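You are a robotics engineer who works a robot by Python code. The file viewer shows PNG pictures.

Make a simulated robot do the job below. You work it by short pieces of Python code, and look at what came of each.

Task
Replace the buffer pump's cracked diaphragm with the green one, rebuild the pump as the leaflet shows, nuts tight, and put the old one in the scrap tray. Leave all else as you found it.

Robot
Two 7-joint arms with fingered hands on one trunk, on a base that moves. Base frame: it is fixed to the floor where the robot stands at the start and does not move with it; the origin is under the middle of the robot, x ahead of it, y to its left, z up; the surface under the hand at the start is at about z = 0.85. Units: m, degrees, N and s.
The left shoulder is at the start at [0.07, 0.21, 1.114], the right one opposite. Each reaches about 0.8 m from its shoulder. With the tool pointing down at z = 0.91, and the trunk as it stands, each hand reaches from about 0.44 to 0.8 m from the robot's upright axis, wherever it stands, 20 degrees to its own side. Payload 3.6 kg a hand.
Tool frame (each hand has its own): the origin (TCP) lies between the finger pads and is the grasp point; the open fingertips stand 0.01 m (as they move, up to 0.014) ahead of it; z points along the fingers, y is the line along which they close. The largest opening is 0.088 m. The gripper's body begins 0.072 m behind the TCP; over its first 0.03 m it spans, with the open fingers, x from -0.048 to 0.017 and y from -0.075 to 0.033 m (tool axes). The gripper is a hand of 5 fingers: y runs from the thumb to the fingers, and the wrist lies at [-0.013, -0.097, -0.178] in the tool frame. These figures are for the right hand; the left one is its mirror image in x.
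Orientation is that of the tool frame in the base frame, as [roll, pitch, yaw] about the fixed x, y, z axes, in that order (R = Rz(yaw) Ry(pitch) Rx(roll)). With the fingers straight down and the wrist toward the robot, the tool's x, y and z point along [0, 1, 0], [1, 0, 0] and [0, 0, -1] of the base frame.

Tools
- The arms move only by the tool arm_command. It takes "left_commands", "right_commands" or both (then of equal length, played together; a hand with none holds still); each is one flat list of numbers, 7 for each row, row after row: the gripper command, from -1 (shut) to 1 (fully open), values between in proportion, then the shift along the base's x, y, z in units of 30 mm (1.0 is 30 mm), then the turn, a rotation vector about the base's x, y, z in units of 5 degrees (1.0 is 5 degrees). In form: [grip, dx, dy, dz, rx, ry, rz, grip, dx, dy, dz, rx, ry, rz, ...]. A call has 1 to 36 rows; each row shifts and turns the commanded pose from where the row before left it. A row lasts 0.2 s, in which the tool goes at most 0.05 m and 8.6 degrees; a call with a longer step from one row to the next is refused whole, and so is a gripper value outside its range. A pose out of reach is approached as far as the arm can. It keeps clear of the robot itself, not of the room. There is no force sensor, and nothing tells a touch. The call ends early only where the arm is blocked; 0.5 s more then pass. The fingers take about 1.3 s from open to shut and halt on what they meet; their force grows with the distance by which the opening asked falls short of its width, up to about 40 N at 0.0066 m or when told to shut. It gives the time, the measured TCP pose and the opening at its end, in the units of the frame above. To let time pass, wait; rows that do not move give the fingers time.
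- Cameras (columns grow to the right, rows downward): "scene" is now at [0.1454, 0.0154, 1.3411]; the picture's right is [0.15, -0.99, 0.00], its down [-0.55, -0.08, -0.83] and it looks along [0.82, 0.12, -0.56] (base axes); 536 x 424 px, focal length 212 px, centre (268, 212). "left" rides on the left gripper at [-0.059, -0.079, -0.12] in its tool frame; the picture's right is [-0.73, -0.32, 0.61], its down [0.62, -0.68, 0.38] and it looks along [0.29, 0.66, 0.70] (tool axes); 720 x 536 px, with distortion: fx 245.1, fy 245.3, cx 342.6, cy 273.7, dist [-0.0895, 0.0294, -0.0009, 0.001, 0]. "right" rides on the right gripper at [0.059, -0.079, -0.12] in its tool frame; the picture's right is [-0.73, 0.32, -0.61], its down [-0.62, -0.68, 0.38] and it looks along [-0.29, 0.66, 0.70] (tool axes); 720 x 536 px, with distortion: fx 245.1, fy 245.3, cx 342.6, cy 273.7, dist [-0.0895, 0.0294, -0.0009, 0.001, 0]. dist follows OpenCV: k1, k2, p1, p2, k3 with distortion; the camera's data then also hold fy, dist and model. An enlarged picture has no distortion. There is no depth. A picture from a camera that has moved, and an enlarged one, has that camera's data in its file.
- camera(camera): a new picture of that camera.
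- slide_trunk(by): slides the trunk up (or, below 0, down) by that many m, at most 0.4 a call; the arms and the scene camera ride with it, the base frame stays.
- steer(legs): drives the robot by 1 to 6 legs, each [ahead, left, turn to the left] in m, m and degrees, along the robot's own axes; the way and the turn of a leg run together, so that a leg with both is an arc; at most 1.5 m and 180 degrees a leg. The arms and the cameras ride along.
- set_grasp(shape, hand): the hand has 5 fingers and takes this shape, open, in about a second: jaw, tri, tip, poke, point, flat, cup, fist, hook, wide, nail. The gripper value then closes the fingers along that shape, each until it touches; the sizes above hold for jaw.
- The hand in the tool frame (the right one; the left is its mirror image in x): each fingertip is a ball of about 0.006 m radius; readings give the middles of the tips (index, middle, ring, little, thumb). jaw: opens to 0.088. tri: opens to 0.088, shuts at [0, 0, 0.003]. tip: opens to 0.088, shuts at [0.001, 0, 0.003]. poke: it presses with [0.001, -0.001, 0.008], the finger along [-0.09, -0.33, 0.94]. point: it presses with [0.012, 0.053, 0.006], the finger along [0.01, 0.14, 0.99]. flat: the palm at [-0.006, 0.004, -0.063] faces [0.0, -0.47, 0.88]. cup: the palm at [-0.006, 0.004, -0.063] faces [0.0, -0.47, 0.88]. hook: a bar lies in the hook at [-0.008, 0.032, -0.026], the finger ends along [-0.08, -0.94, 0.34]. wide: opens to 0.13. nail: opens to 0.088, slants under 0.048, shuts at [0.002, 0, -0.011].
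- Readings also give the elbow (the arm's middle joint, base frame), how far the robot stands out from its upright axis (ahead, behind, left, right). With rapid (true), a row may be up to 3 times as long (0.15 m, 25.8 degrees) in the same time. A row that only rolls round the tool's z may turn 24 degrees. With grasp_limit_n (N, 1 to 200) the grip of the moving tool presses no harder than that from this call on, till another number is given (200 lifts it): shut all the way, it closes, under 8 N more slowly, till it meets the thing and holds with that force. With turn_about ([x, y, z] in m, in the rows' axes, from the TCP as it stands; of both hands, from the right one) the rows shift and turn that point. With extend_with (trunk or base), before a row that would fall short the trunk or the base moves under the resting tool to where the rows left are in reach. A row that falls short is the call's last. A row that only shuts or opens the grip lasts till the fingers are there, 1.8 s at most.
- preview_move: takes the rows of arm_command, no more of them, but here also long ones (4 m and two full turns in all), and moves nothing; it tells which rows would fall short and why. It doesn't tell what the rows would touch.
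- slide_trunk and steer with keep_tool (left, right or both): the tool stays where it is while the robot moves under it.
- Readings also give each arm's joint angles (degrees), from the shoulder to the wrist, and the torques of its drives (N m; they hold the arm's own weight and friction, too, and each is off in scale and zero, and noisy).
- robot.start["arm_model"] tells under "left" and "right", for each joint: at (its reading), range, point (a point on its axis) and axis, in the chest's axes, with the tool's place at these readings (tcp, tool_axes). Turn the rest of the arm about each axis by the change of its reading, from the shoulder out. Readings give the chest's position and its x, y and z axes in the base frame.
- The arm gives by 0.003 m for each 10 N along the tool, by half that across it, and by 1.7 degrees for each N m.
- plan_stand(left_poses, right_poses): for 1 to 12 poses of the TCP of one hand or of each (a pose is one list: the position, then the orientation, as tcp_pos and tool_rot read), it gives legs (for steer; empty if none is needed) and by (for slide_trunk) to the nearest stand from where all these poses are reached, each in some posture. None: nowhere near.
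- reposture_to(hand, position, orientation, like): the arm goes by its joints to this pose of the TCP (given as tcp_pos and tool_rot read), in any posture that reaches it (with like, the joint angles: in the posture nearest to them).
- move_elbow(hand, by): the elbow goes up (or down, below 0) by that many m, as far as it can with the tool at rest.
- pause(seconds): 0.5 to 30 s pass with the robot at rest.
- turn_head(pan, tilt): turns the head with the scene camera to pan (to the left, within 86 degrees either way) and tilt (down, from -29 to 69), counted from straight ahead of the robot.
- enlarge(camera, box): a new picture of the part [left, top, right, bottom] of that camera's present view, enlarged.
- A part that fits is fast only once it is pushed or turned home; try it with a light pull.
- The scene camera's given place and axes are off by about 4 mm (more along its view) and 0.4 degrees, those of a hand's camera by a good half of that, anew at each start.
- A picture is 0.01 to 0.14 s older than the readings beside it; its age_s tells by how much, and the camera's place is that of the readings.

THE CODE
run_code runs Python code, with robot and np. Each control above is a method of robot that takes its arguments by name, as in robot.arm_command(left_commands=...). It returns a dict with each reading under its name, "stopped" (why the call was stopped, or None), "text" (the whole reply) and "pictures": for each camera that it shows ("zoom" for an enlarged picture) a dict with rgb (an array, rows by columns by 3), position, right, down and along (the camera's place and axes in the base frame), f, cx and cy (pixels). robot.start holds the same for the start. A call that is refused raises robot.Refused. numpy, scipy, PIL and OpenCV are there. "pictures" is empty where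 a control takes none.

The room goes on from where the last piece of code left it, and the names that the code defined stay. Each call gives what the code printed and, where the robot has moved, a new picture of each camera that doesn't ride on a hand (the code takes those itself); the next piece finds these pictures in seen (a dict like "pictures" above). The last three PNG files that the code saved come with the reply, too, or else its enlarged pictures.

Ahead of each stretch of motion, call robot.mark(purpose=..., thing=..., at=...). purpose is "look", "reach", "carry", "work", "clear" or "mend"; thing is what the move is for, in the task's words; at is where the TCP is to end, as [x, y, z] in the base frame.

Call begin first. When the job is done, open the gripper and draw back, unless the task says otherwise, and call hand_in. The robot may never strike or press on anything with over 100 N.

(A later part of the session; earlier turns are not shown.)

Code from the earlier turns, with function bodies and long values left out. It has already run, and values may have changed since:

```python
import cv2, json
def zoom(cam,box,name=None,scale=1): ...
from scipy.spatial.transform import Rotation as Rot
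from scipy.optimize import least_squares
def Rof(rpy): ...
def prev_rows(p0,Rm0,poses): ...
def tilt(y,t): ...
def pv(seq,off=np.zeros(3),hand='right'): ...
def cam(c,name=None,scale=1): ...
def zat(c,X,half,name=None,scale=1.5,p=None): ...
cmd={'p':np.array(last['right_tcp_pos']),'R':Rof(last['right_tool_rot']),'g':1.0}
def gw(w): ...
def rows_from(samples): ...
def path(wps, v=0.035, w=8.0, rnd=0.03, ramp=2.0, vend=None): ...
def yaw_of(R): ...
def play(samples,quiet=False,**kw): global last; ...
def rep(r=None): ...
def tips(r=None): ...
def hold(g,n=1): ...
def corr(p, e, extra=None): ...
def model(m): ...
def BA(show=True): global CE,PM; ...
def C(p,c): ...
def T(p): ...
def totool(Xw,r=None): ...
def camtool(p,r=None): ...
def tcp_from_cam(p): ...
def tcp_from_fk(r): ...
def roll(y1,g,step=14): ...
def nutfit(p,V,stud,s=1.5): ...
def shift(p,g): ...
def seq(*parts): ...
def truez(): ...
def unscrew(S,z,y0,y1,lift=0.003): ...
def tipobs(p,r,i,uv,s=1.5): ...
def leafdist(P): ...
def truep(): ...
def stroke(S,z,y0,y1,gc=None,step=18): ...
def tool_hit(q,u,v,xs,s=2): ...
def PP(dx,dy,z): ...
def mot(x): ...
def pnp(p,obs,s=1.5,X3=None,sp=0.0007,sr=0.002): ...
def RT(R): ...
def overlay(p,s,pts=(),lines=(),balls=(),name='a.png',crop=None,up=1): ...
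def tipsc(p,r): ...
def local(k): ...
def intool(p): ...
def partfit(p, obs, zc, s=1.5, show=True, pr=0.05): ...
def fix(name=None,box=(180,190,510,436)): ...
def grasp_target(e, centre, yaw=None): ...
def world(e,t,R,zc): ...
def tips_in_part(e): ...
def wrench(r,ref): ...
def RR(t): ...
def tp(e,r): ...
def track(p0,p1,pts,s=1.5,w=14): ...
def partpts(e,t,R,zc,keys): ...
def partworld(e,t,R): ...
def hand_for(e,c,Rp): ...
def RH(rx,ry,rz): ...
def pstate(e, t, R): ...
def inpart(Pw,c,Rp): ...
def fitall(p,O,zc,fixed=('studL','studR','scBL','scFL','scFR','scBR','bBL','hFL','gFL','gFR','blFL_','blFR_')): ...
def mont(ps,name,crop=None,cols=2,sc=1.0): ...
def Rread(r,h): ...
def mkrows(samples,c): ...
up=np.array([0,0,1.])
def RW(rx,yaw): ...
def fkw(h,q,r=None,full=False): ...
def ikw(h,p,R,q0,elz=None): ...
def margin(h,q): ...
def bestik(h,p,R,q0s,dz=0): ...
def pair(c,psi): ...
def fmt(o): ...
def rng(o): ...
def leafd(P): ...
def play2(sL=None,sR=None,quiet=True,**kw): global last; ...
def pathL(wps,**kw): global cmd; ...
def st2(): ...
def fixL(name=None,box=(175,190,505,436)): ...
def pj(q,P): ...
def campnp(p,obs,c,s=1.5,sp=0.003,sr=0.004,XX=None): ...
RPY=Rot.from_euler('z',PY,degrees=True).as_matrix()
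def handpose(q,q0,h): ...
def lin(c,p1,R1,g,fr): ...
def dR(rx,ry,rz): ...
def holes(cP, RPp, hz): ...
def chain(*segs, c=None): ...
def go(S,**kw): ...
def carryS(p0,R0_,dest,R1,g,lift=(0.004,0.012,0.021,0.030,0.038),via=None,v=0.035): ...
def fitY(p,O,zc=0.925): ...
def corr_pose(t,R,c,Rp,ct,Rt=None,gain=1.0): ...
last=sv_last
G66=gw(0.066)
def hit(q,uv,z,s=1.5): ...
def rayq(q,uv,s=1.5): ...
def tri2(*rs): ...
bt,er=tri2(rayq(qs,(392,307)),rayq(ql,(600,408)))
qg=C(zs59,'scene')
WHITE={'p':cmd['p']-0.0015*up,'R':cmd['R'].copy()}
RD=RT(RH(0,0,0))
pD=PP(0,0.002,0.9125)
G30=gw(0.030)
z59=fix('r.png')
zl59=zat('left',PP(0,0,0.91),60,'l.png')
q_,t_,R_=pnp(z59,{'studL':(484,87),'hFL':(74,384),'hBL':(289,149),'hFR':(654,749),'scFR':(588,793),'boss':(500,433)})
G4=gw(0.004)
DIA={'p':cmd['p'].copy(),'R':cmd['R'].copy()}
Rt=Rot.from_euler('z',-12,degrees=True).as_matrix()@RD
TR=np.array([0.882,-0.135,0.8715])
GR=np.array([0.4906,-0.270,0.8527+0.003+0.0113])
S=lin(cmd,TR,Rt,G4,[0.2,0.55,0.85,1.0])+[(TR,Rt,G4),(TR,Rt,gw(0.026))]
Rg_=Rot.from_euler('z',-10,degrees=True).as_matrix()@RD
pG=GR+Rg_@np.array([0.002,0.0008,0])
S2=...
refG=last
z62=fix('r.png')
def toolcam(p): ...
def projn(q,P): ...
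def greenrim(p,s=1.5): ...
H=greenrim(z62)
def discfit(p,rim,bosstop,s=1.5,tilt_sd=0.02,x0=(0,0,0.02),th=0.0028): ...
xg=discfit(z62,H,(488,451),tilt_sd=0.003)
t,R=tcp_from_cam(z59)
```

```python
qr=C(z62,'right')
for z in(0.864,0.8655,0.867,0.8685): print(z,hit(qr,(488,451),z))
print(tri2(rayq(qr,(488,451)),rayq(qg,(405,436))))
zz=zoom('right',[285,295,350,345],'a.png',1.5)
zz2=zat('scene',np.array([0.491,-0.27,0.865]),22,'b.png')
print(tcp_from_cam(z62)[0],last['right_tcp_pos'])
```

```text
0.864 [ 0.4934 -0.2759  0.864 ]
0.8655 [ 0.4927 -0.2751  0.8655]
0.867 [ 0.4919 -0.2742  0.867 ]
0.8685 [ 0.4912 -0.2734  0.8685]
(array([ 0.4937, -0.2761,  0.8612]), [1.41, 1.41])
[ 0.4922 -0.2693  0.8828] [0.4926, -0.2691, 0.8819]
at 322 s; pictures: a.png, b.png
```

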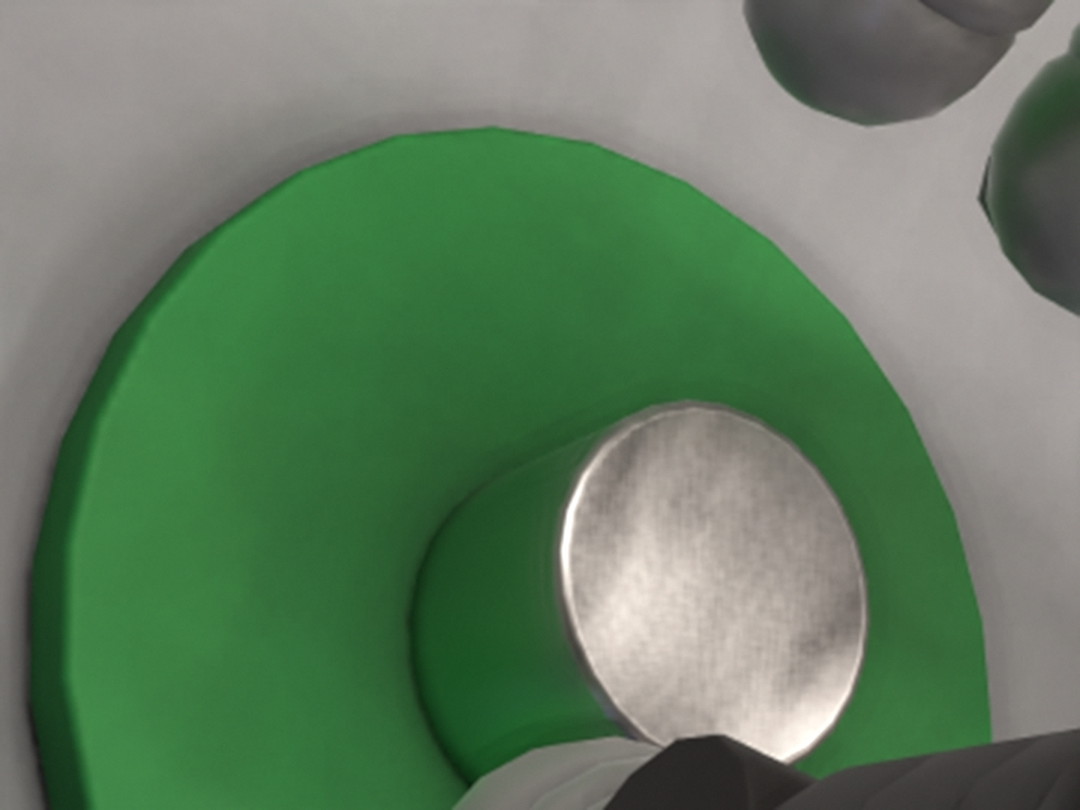

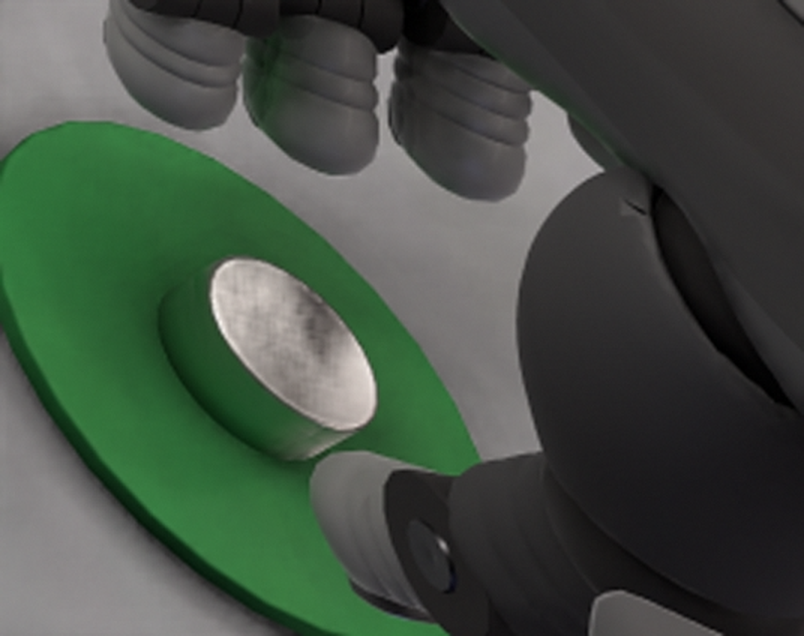

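```python
rim=[(70,690),(78,545),(105,410),(150,305),(215,230),(297,175),(395,137),(493,127),(590,143),(685,182),(770,240),(847,320),(908,408),(953,512),(980,625),(990,735)]
xg=discfit(zz,rim,(714,586),tilt_sd=0.003,th=0)
t,R=tcp_from_cam(zz); print(t+R@xg[:3])
q=C(zz,'right')
for z in(0.852,0.854,0.856):
    P=np.array([hit(q,u,z) for u in rim]); s=least_squares(lambda x:np.linalg.norm(P[:,:2]-x[:2],axis=1)-x[2],[0.49,-0.27,0.024]); 
    o,d=rayq(q,(714,586)); k=np.linalg.lstsq(d[:2,None],(s.x[:2]-o[:2]),rcond=None)[0]; print(z,np.round(s.x,4),'boss top',np.round(o+d*k,4))
q=C(z59,'right'); P=np.array([hit(q_,u,0.901) for u in [(367,430),(378,385),(410,350),(450,340),(490,350),(525,378),(548,420),(555,465)]]); print(np.linalg.norm(P[:,:2]-bt[:2],axis=1))
```

```text
disc in tool mm [-6.4  1.9 30.2] tilt deg [0. 0.] rms 0.353697834992853
[ 0.4932 -0.2759  0.8526]
0.852 [ 0.4936 -0.2761  0.0241] boss top [ 0.4935 -0.2762  0.8639]
0.854 [ 0.4927 -0.2751  0.0237] boss top [ 0.4926 -0.2752  0.8657]
0.856 [ 0.4917 -0.2741  0.0234] boss top [ 0.4916 -0.2742  0.8675]
[0.0244 0.0245 0.0243 0.0241 0.0241 0.0243 0.0242 0.0241]
at 322 s; pictures: none, as the robot has not moved
```

```python
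cur=np.array([-0.0061,0.0016,0.0296]); want=np.array([-0.002,-0.0008,0.0108])
Rg2=cmd['R']@Rot.from_euler('x',-1.5,degrees=True).as_matrix()
print('thumb lower by',(Rg2-cmd['R'])@np.array([0,-0.012,0]))
pGg=cmd['p']+cmd['R']@cur-Rg2@want
play2(sR=lin(cmd,pGg,Rg2,G30,[(0.7,0.7,0.3),(1,1,0.7),(1,1,1)])+[(pGg,Rg2,G30)]+[(pGg,Rg2,G4)]*2,grasp_limit_n=7)
st2(); print(last['right_fingertips'],wrench(last,refG))
z63=zoom('right',[275,280,365,350],'a.png',1.5)
```

```text
thumb lower by [ 0.      0.     -0.0003]
left 324.9 [0.6102, 0.4391, 1.1947] -cmd [ 0.2 -0.9 -0.3] rot [0.1 0.  0.1] w 0.0476 [[0.1, 29.6, -10.9], [0.4, -31.3, -10.3]] [132.7, 75.9, -108.6, 122.2, 84.0, -78.5, 47.0]
right 324.9 [0.4935, -0.2717, 0.8641] -cmd [ 0.3  0.8 -0.1] rot [0.1 0.1 0.3] w 0.0082 [[5.4, 8.9, 3.9], [-0.1, -12.0, 2.0]] [95.6, 102.1, -137.2, 126.0, -163.3, 35.7, -106.9]
[[0.0054, 0.0089, 0.0039], [-0.0092, 0.0099, 0.004], [-0.0236, 0.0043, 0.0003], [-0.0354, 0.0058, -0.0104], [-0.0001, -0.012, 0.002]] [ 2.0121  0.5443 -6.0204 -0.0958  0.0086 -0.0083]
at 325 s; pictures: scene, a.png
```

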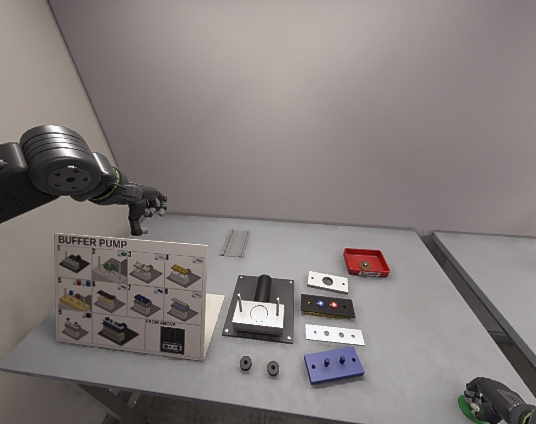

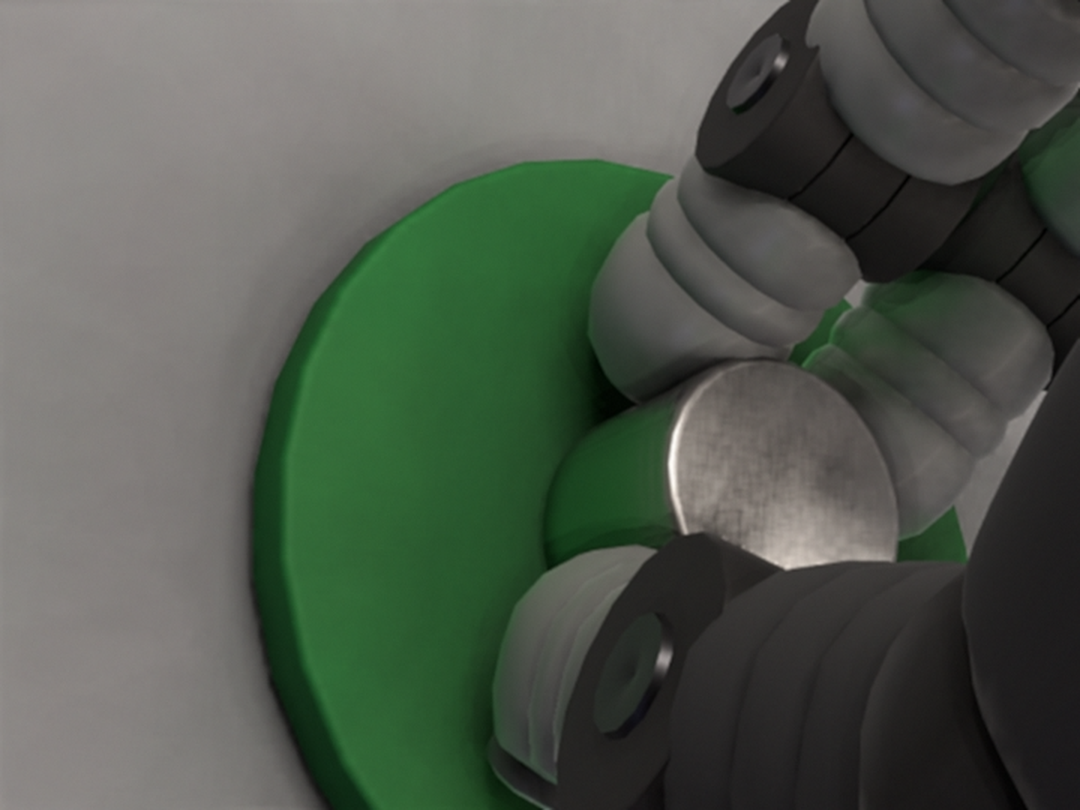

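```python
robot.mark(purpose='carry',thing='green diaphragm',at=list(np.round(pD,4)))
RD2=RD@Rot.from_euler('x',-1.5,degrees=True).as_matrix()
p0=cmd['p'].copy(); pt=DIA['p']+np.array([-0.0008,0,0])
S=[(p0+0.004*up,cmd['R'],G4),(p0+0.016*up,cmd['R'],G4)]
S+=chain(([(np.array([0.52,-0.24,0.94]),cmd['R'],G4),(np.array([0.60,0.10,1.012]),RD2,G4),(np.array([pt[0],pt[1],1.012]),RD2,G4),(pt+0.04*up,RD2,G4),(pt+0.013*up,RD2,G4)],dict(v=0.04,rnd=0.03)),c={'p':S[-1][0],'R':cmd['R'],'g':G4})
print(np.round([s[0] for s in S],3))
go(S); st2(); refD2=last
z64=fix('r.png'); z64b=zoom('right',[275,280,365,350],'a.png',1.5); zl64=zat('left',PP(0,0,0.91),60,'l.png')
```

```text
[[ 0.493 -0.272  0.868]
 [ 0.493 -0.272  0.88 ]
 [ 0.497 -0.268  0.888]
 [ 0.508 -0.255  0.913]
 [ 0.521 -0.231  0.939]
 [ 0.53  -0.195  0.949]
 [ 0.539 -0.157  0.957]
 [ 0.548 -0.119  0.966]
 [ 0.557 -0.081  0.974]
 [ 0.566 -0.043  0.982]
 [ 0.575 -0.005  0.99 ]
 [ 0.584  0.033  0.998]
 [ 0.593  0.071  1.006]
 [ 0.601  0.11   1.011]
 [ 0.608  0.149  1.012]
 [ 0.614  0.188  1.012]
 [ 0.618  0.218  1.002]
 [ 0.619  0.223  0.967]
 [ 0.619  0.223  0.937]
 [ 0.619  0.223  0.927]]
left 330.4 [0.6106, 0.4405, 1.1951] -cmd [0.6 0.5 0.1] rot [-0.   0.   0.1] w 0.0476 [[0.1, 29.6, -10.9], [0.4, -31.3, -10.3]] [130.2, 76.8, -107.2, 123.5, 82.5, -78.2, 47.7]
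right 330.4 [0.6177, 0.223, 0.9252] -cmd [-1.2  0.5 -1.5] rot [ 0.2  0.1 -0. ] w 0.0071 [[4.8, 8.1, 3.9], [-0.1, -11.6, 2.1]] [95.7, -1.0, -121.4, 100.4, -130.8, 70.1, -62.6]
at 330 s; pictures: scene, r.png, a.png, l.png
```

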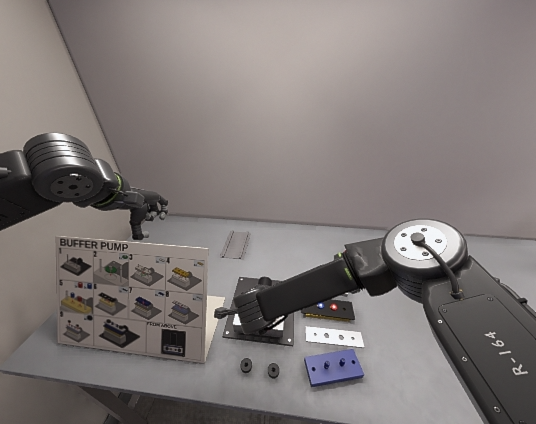

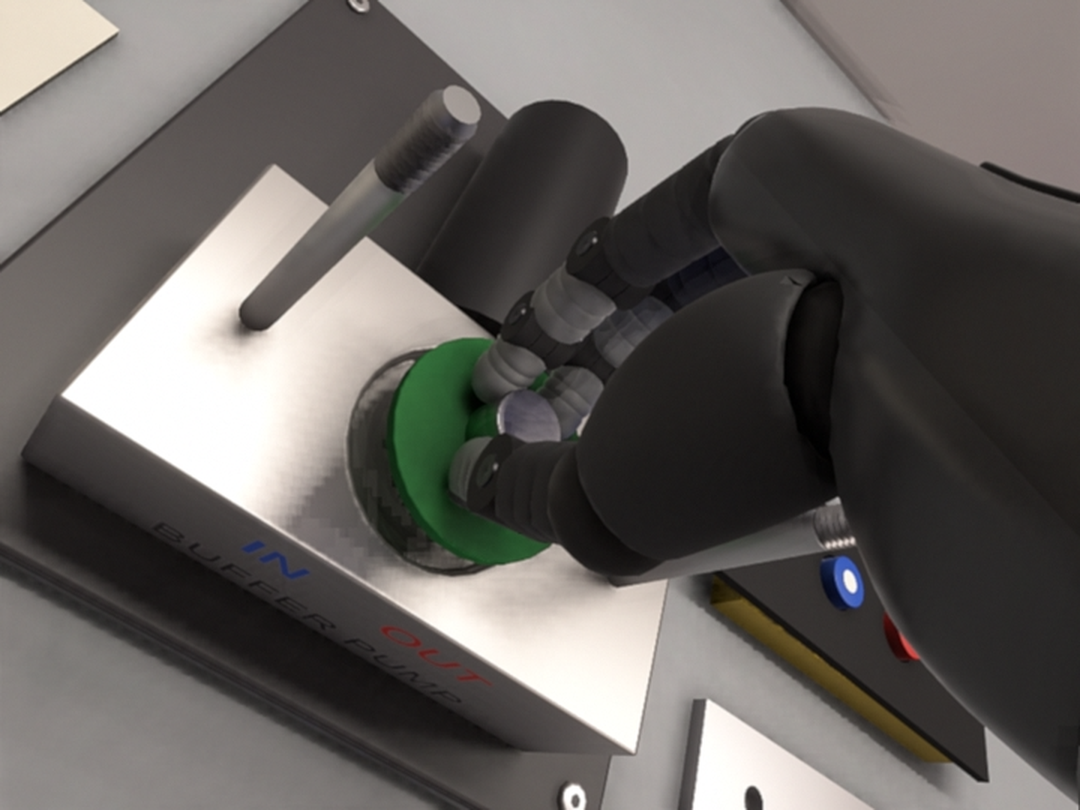

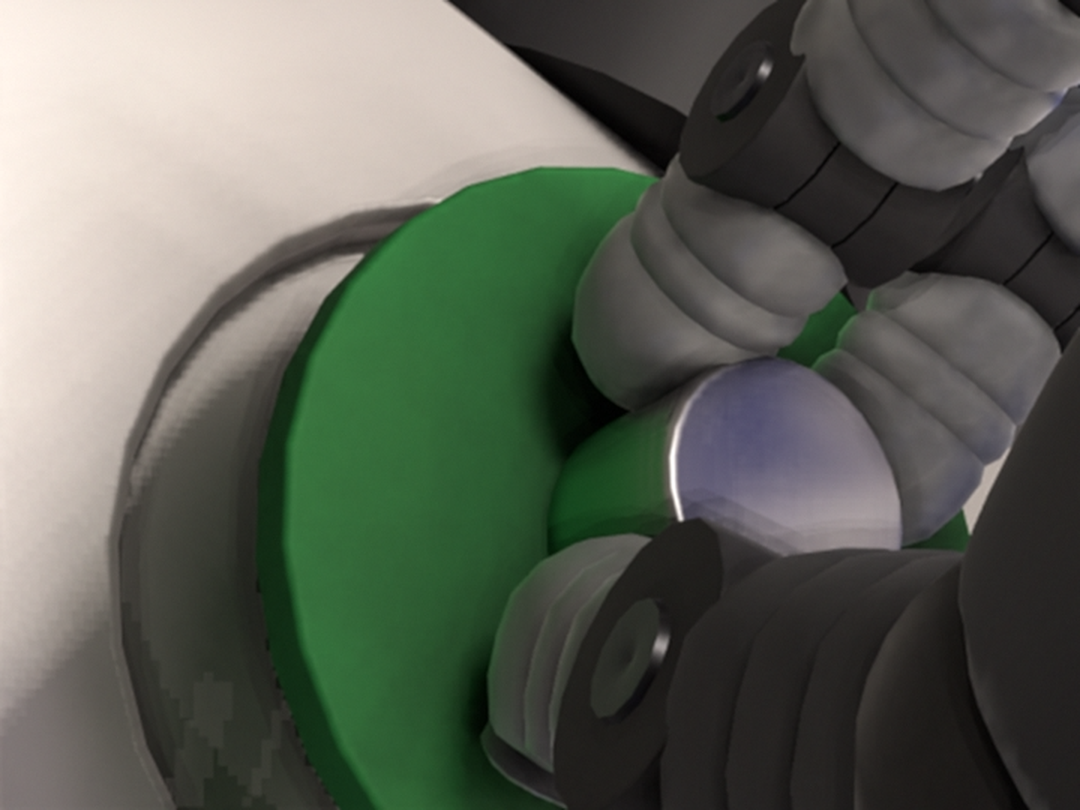

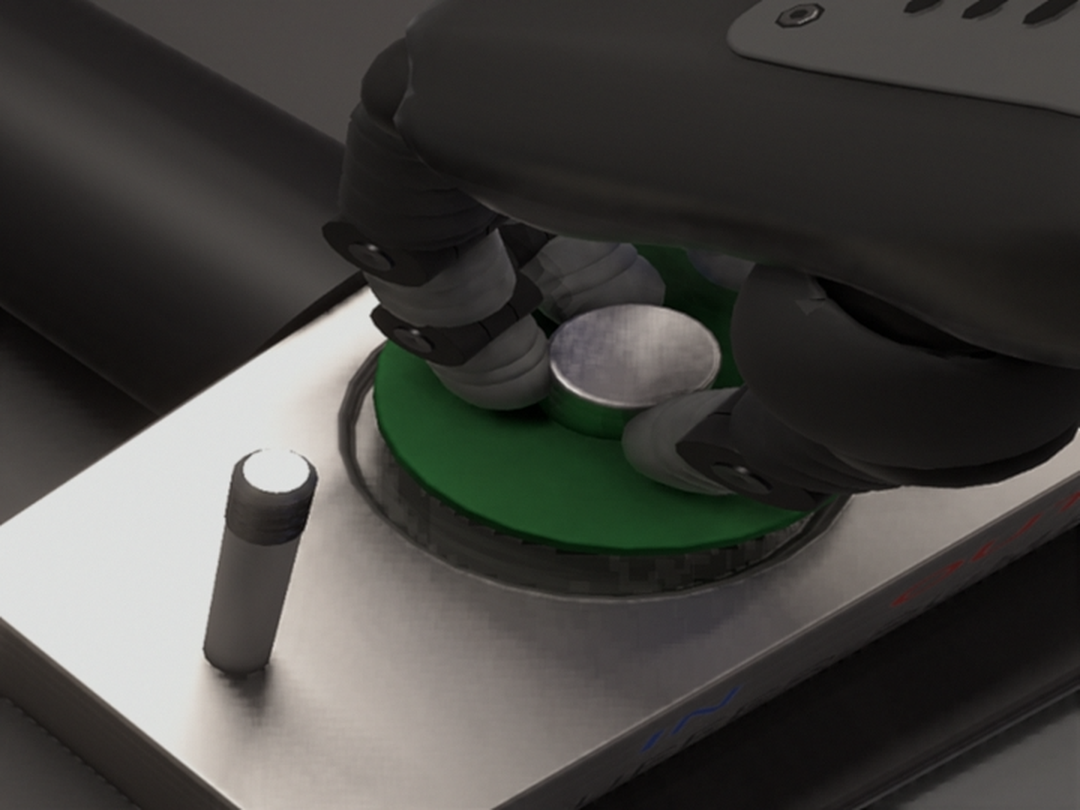

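```python
qr,qr0=campnp(z64,{'studL':(461,104),'hFL':(62,396),'hBL':(274,164),'hFR':(635,754),'scFR':(573,797)},'right',sp=0.0015)
def samecorr(p,q,q0,c):
    A0=np.array([q0['right'],q0['down'],q0['along']]).T; A=np.array([q['right'],q['down'],q['along']]).T; D=A@A0.T
    d=dict(C(p,c)); d['position']=np.array(d['position'])+np.array(q['position'])-np.array(q0['position'])
    for k in('right','down','along'): d[k]=D@np.array(d[k])
    return d
qrb=samecorr(z64b,qr,qr0,'right')
ql,ql0=campnp(zl59,{'studL':(277,470),'boss':(604,405)},'left')
obs=[(qrb,[(303,660),(286,545),(292,425),(305,362),(335,295),(385,235),(465,187),(540,167),(615,168),(650,177),(848,300),(965,515)],0,0.0241),
     (qr,[(425,529),(455,551),(495,563),(530,556)],0,0.0241),
     (ql,[(378,400),(392,440),(440,483),(500,517),(580,540),(670,544),(750,531),(800,513)],0,0.0241),
     (ql,[(549,358),(580,317),(640,304),(700,322),(721,358),(690,395),(620,409),(570,391)],0.0119,0.00772),
     (qrb,[(672,465),(690,392),(770,357),(840,390),(885,455),(902,525)],0.0119,0.00772)]
def f(x):
    n=Rot.from_rotvec([x[3],x[4],0]).as_matrix()[:,2]; out=[]
    for q,P,h,r_ in obs:
        c=x[:3]+h*n
        for u in P:
            o,d=rayq(q,u); p_=o+d*((c-o)@n)/(d@n); out.append((np.linalg.norm(p_-c)-r_)*1000)
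    return out
sol=least_squares(f,list(PP(0,0,0.915))+[0,0],loss='soft_l1',f_scale=0.3); print(inpart(sol.x[:3],PP(0,0,0.901),RPY),np.degrees(sol.x[3:]),np.round(sol.fun,1))
```

```text
right corr mm [-1.4  0.8  0.9] deg [-0.11 -0.27  0.  ] res {'studL': [-0.5, 1.6], 'hFL': [-1.3, -0.5], 'hBL': [1.3, -1.6], 'hFR': [0.5, -1.8], 'scFR': [0.8, 1.7]}
left corr mm [-0.8  1.5 -0.9] deg [-0.08 -0.18  0.17] res {'studL': [0.1, 0.6], 'boss': [-0.2, -0.6]}
[[ 0.5 -2.6 13. ]] [-1.7531  0.7793] [ 0.2 -0.  -0.   0.2  0.3  0.3  0.   0.   0.  -0.1 -0.  -0.2  1.4  0.8  0.3 -0.3 -0.3 -0.2 -0.9 -0.8 -0.6 -0.6 -0.5 -0.4  0.1 -0.3 -0.2 -0.2 -0.1  0.   0.6
  0.4 -0.2  0.   0.1  0.3  0.2  0.3]
at 330 s; pictures: none, as the robot has not moved
```

```python
D=dR(1.4,-0.6,0); tt_=np.array(last['right_tcp_pos'])
cN=PP(0,0,0.901-0.0005)
p1=cmd['p']+(cN+D@(tt_-sol.x[:3])-tt_); R1=D@cmd['R']
play2(sR=lin(cmd,p1,R1,G4,[(0.6,0.6,0.2),(1,1,0.5),(1,1,0.75),(1,1,1)]))
st2(); print(wrench(last,refD2))
z65=fix('r.png'); zl65=zat('left',PP(0,0,0.91),60,'l.png')
```

```text
left 331.9 [0.6104, 0.4401, 1.1953] -cmd [0.4 0.1 0.3] rot [0.1 0.  0.1] w 0.0476 [[0.1, 29.6, -10.9], [0.4, -31.3, -10.3]] [130.2, 76.8, -107.2, 123.5, 82.5, -78.2, 47.7]
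right 331.9 [0.6177, 0.2242, 0.9128] -cmd [-0.5 -0.6 -0.5] rot [ 0.2  0.1 -0. ] w 0.008 [[5.4, 8.0, 3.3], [0.2, -12.0, 2.2]] [93.8, -1.2, -122.4, 99.5, -133.9, 69.1, -60.6]
[ 0.8182  2.2858 -2.9122 -0.0776 -0.0413 -0.0564]
at 332 s; pictures: scene, r.png, l.png
```

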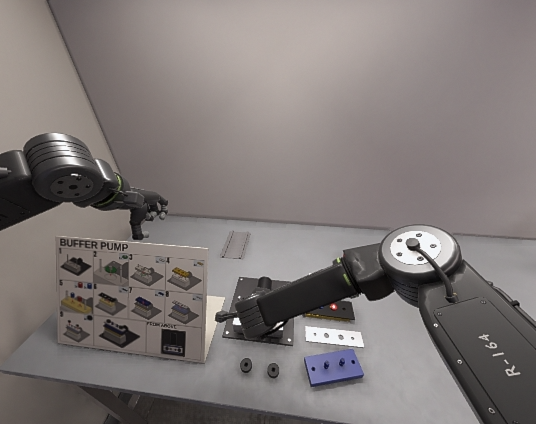

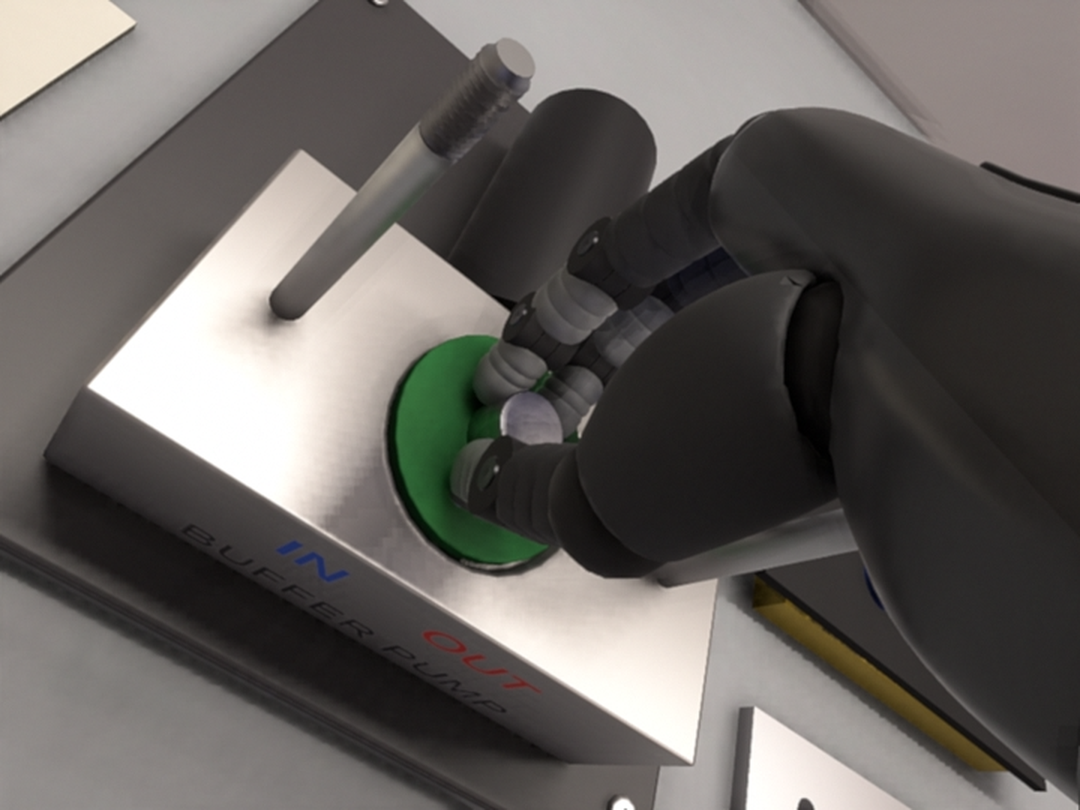

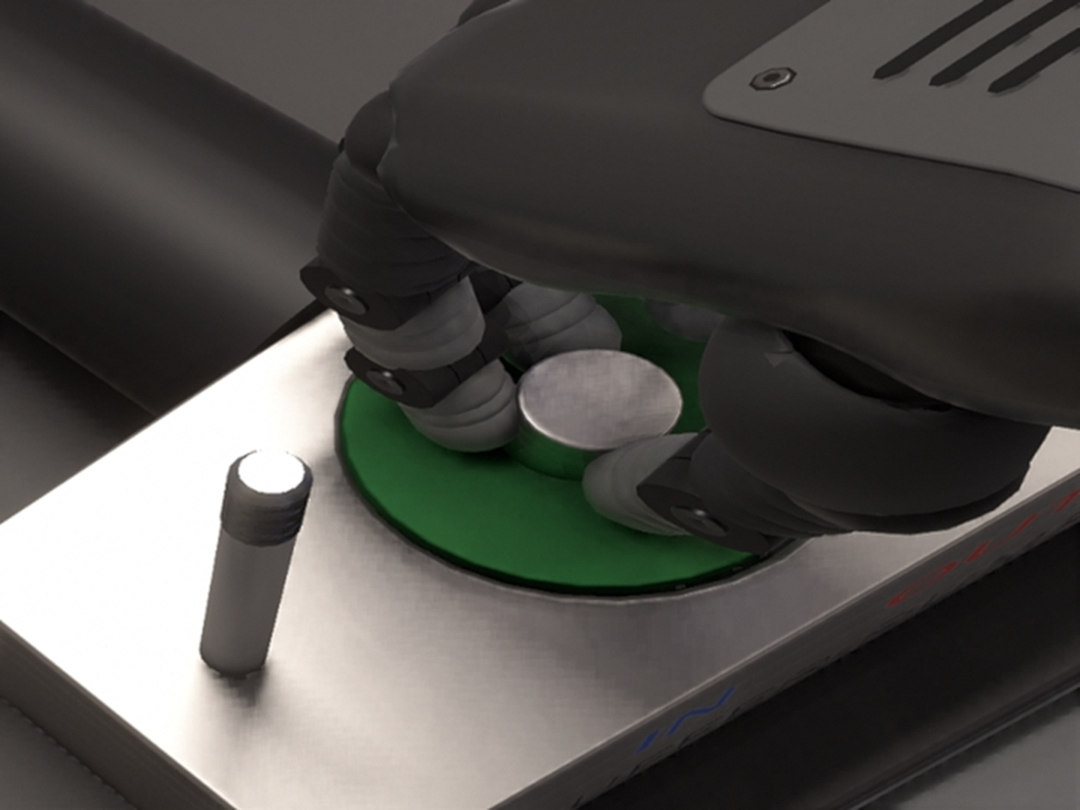

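```python
z65b=zoom('right',[275,280,365,350],'a.png',1.5)
zl65b=zat('left',PP(0,0,0.901),32,'b.png')
qr,qr0=campnp(z65,{'studL':(514,58),'hFL':(86,386),'hBL':(301,149),'hFR':(694,765),'scFR':(622,807)},'right',sp=0.0015)
ql,ql0=campnp(zl59,{'studL':(272,472),'boss':(599,407)},'left')
print(tri2(rayq(qr,(531,421)),rayq(ql,(600,399))),bt)
```

```text
right corr mm [-0.2  0.3  0.2] deg [-0.06  0.05 -0.22] res {'studL': [-0.4, 1.1], 'hFL': [-0.1, 0.7], 'hBL': [1.0, -2.8], 'hFR': [-1.0, -3.7], 'scFR': [1.1, 4.3]}
left corr mm [-1.   1.1 -0.8] deg [-0.1  -0.18  0.17] res {'studL': [0.1, 0.6], 'boss': [-0.2, -0.6]}
(array([0.6169, 0.2218, 0.9164]), [0.44, 0.44]) [0.6169 0.2208 0.9129]
at 332 s; pictures: a.png, b.png
```

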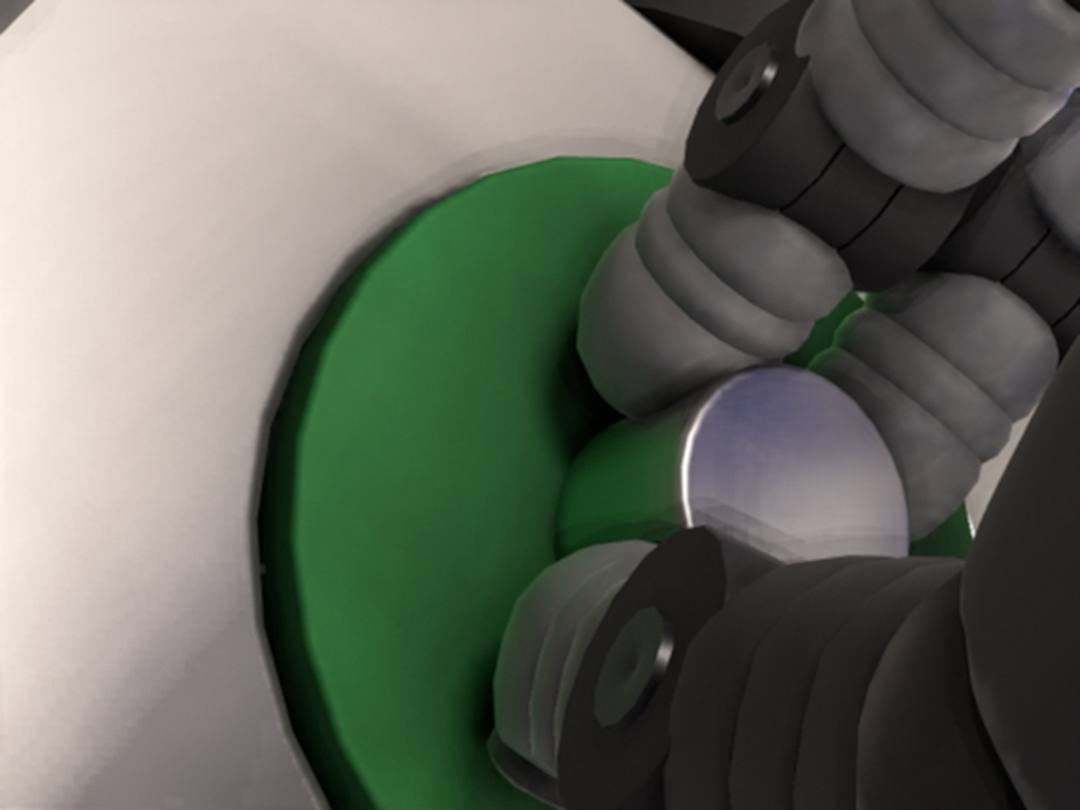

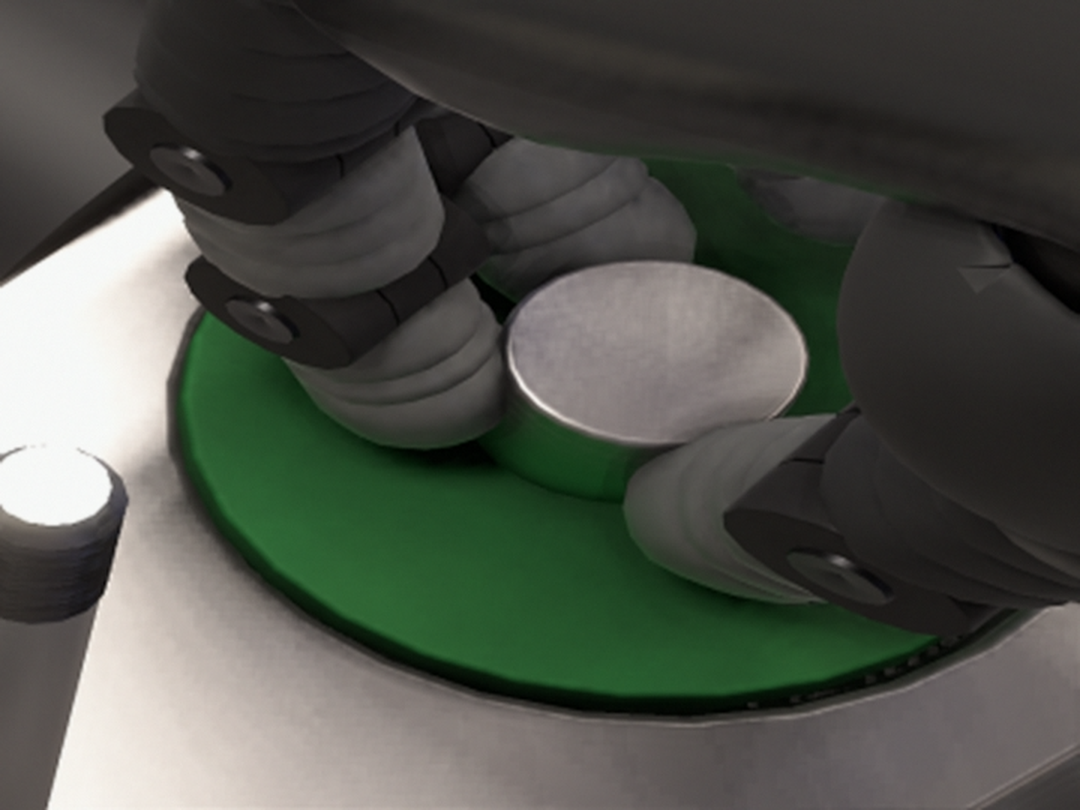

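```python
qrb=samecorr(z65b,qr,qr0,'right'); qlb=samecorr(zl65b,ql,ql0,'left')
def circfit(obs,x0,tilt=True,sd=0.05):
    def f(x):
        n=Rot.from_rotvec([x[3],x[4],0]).as_matrix()[:,2]; out=[]
        for q,P,h,r_ in obs:
            c=x[:3]+h*n
            for u in P:
                o,d=rayq(q,u); p_=o+d*((c-o)@n)/(d@n); out.append((np.linalg.norm(p_-c)-r_)*1000)
        return out+[x[3]/sd*0.2,x[4]/sd*0.2]
    s=least_squares(f,list(x0)+[0,0],loss='soft_l1',f_scale=0.3); print(inpart(s.x[:3],PP(0,0,0.901),RPY),np.round(np.degrees(s.x[3:]),1),np.round(s.fun,1)); return s.x
xd=circfit([(qrb,[(310,640),(296,530),(303,420),(335,310),(395,235),(480,177),(560,157),(630,158),(670,168),(858,296),(968,515),(350,745)],0,0.0241),
     (qlb,[(185,380),(190,450),(235,530),(320,605),(430,660),(540,688),(660,696),(790,682),(880,655)],0,0.0241),
     (qlb,[(507,352),(545,292),(650,261),(750,282),(807,358),(775,413),(650,442),(550,412)],0.0119,0.00772),
     (qrb,[(684,480),(702,400),(778,365),(845,395),(892,465),(908,540)],0.0119,0.00772)],PP(0,0,0.903))
xr=circfit([(qrb,[(250,540),(262,420),(297,325),(350,255),(420,200),(262,660),(292,745)],0,0.0253),(qlb,[(167,410),(180,345),(180,470),(260,580),(400,665),(550,710),(680,717),(800,710),(920,675),(1020,622)],0,0.0253)],PP(0,0,0.901),sd=0.001)
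```

```text
[[ 0.9 -0.2  1. ]] [ 2.7 -1.1] [ 0.1  0.   0.2  0.5  0.2  0.1  0.   0.  -0.  -0.  -0.  -0.1 -0.2 -0.1 -0.1 -0.   0.1  0.  -0.3 -0.6 -0.8 -0.2 -0.4 -0.1  0.2  0.1  0.1 -0.1 -0.1  0.   0.3
  0.1 -0.  -0.1  0.1  0.2 -0.1]
[[ 1.  -1.1 -2.4]] [-0. -0.] [ 0.2  0.3  0.4  0.4  0.5  0.3  0.1 -0.2 -0.2 -0.4 -0.6 -0.6 -0.2 -0.4 -0.1 -0.2 -0.  -0.  -0. ]
at 332 s; pictures: none, as the robot has not moved
```

```python
p1=cmd['p']+RPY@np.array([0.0,-0.0012,-0.0028])
play2(sR=lin(cmd,p1,cmd['R'],G4,[(1,1,0),(1,1,0.5),(1,1,1)]))
st2(); print(wrench(last,refD2))
z66b=zoom('right',[275,280,365,350],'a.png',1.5)
zl66b=zat('left',PP(0,0,0.901),32,'b.png')
```

```text
left 333.1 [0.6103, 0.4408, 1.1951] -cmd [0.3 0.8 0.1] rot [-0.   0.   0.1] w 0.0476 [[0.1, 29.6, -10.9], [0.4, -31.3, -10.3]] [130.2, 76.7, -107.2, 123.5, 82.5, -78.2, 47.7]
right 333.1 [0.6169, 0.2239, 0.9105] -cmd [-1.3  0.3  0. ] rot [ 0.2  0.2 -0. ] w 0.0065 [[5.4, 8.0, 3.3], [0.2, -12.0, 2.2]] [93.6, -1.0, -122.7, 99.6, -134.2, 68.8, -60.5]
[ 0.8614 -0.4558 -3.9434 -0.0039 -0.0673 -0.062 ]
at 333 s; pictures: scene, a.png, b.png
```

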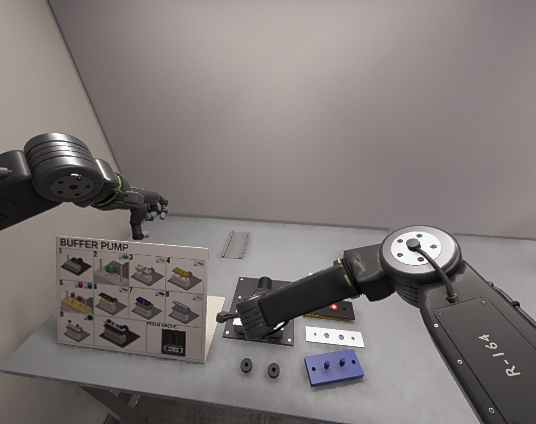

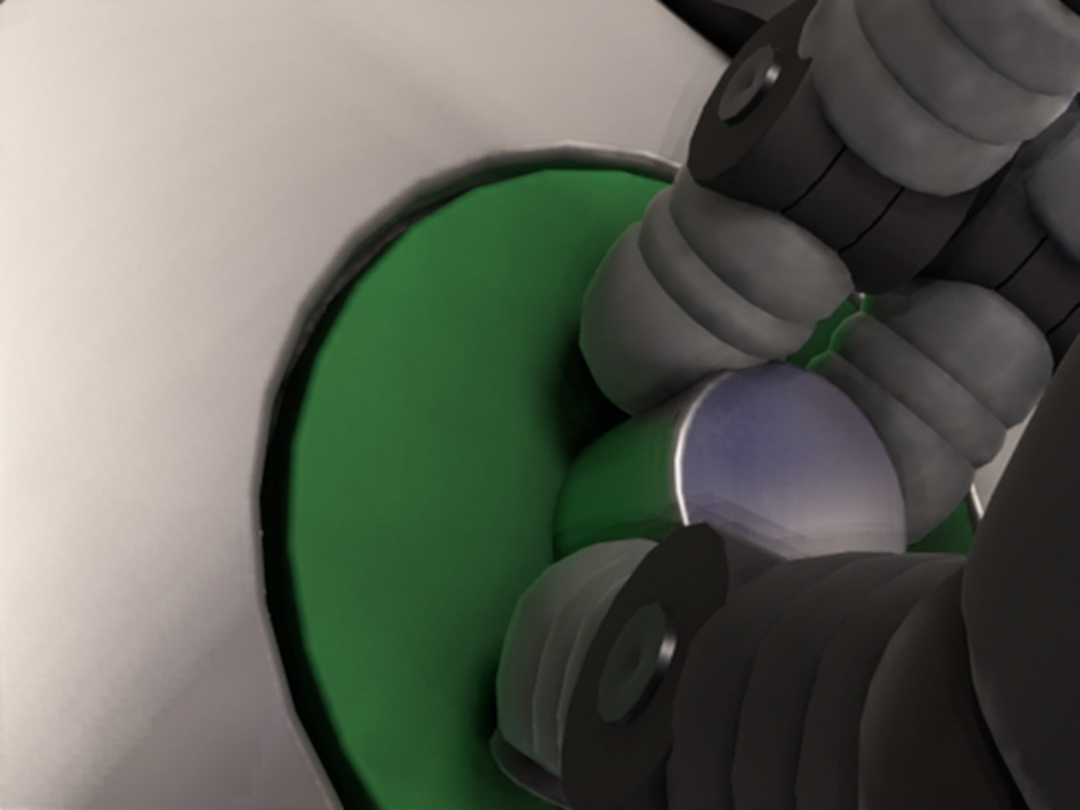

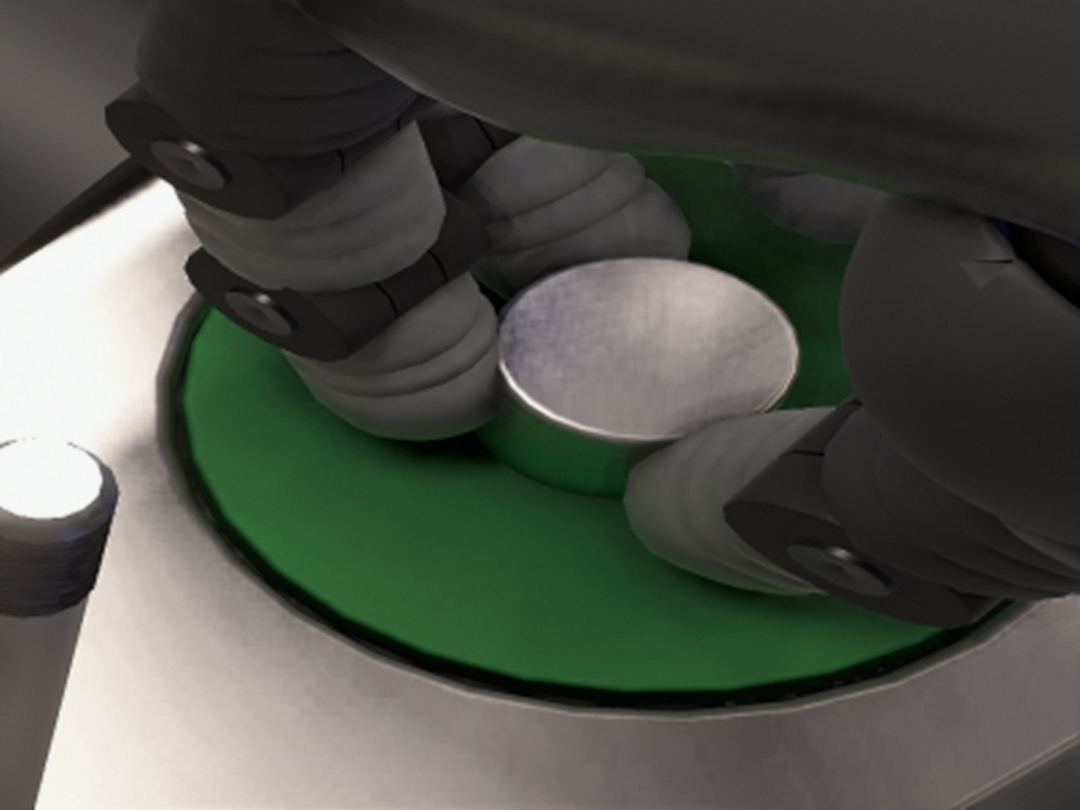

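```python
robot.mark(purpose='reach',thing='white plate',at=list(np.round(WHITE['p'],4)))
p0=cmd['p'].copy(); pw_=WHITE['p']+0.0015*up
S=[(p0+0.001*up,cmd['R'],gw(0.026)),(p0+0.001*up,cmd['R'],gw(0.026))]
S+=chain(([(p0+0.03*up,cmd['R'],gw(0.026)),(p0+0.095*up,RD,G30),(np.array([0.77,0.035,0.965]),WHITE['R'],G66),(pw_+0.03*up,WHITE['R'],G66),(pw_+0.004*up,WHITE['R'],G66)],dict(v=0.038,rnd=0.025)),c={'p':S[-1][0],'R':cmd['R'],'g':gw(0.026)})
S+=[(pw_,WHITE['R'],G66)]
print(np.round([s[0] for s in S],3))
go(S,grasp_limit_n=15); st2(); refW2=last
z67=fix('r.png'); zl67=zat('left',PP(0,0,0.91),70,'l.png'); zs67=zat('scene',PP(0,0,0.91),36,'s.png')
```

```text
[[0.618 0.224 0.911]
 [0.618 0.224 0.911]
 [0.618 0.224 0.921]
 [0.618 0.224 0.948]
 [0.618 0.224 0.984]
 [0.628 0.211 1.002]
 [0.65  0.184 0.997]
 [0.673 0.156 0.991]
 [0.696 0.128 0.985]
 [0.718 0.099 0.979]
 [0.741 0.071 0.973]
 [0.762 0.044 0.965]
 [0.775 0.028 0.941]
 [0.783 0.018 0.907]
 [0.785 0.015 0.88 ]
 [0.785 0.015 0.871]
 [0.785 0.015 0.867]]
left 337.0 [0.6106, 0.4404, 1.1951] -cmd [0.6 0.4 0.1] rot [-0.   0.   0.1] w 0.0476 [[0.1, 29.6, -10.9], [0.4, -31.3, -10.3]] [129.7, 77.3, -107.6, 124.0, 81.8, -77.6, 47.9]
right 337.0 [0.7831, 0.0149, 0.8645] -cmd [-1.9 -0.1 -2.3] rot [ 0.  -0.  -0.1] w 0.0685 [[5.0, 39.1, 3.7], [0.4, -40.3, 2.2]] [85.6, 23.8, -124.1, 74.8, -132.4, 36.0, -89.6]
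at 337 s; pictures: scene, r.png, l.png, s.png
```

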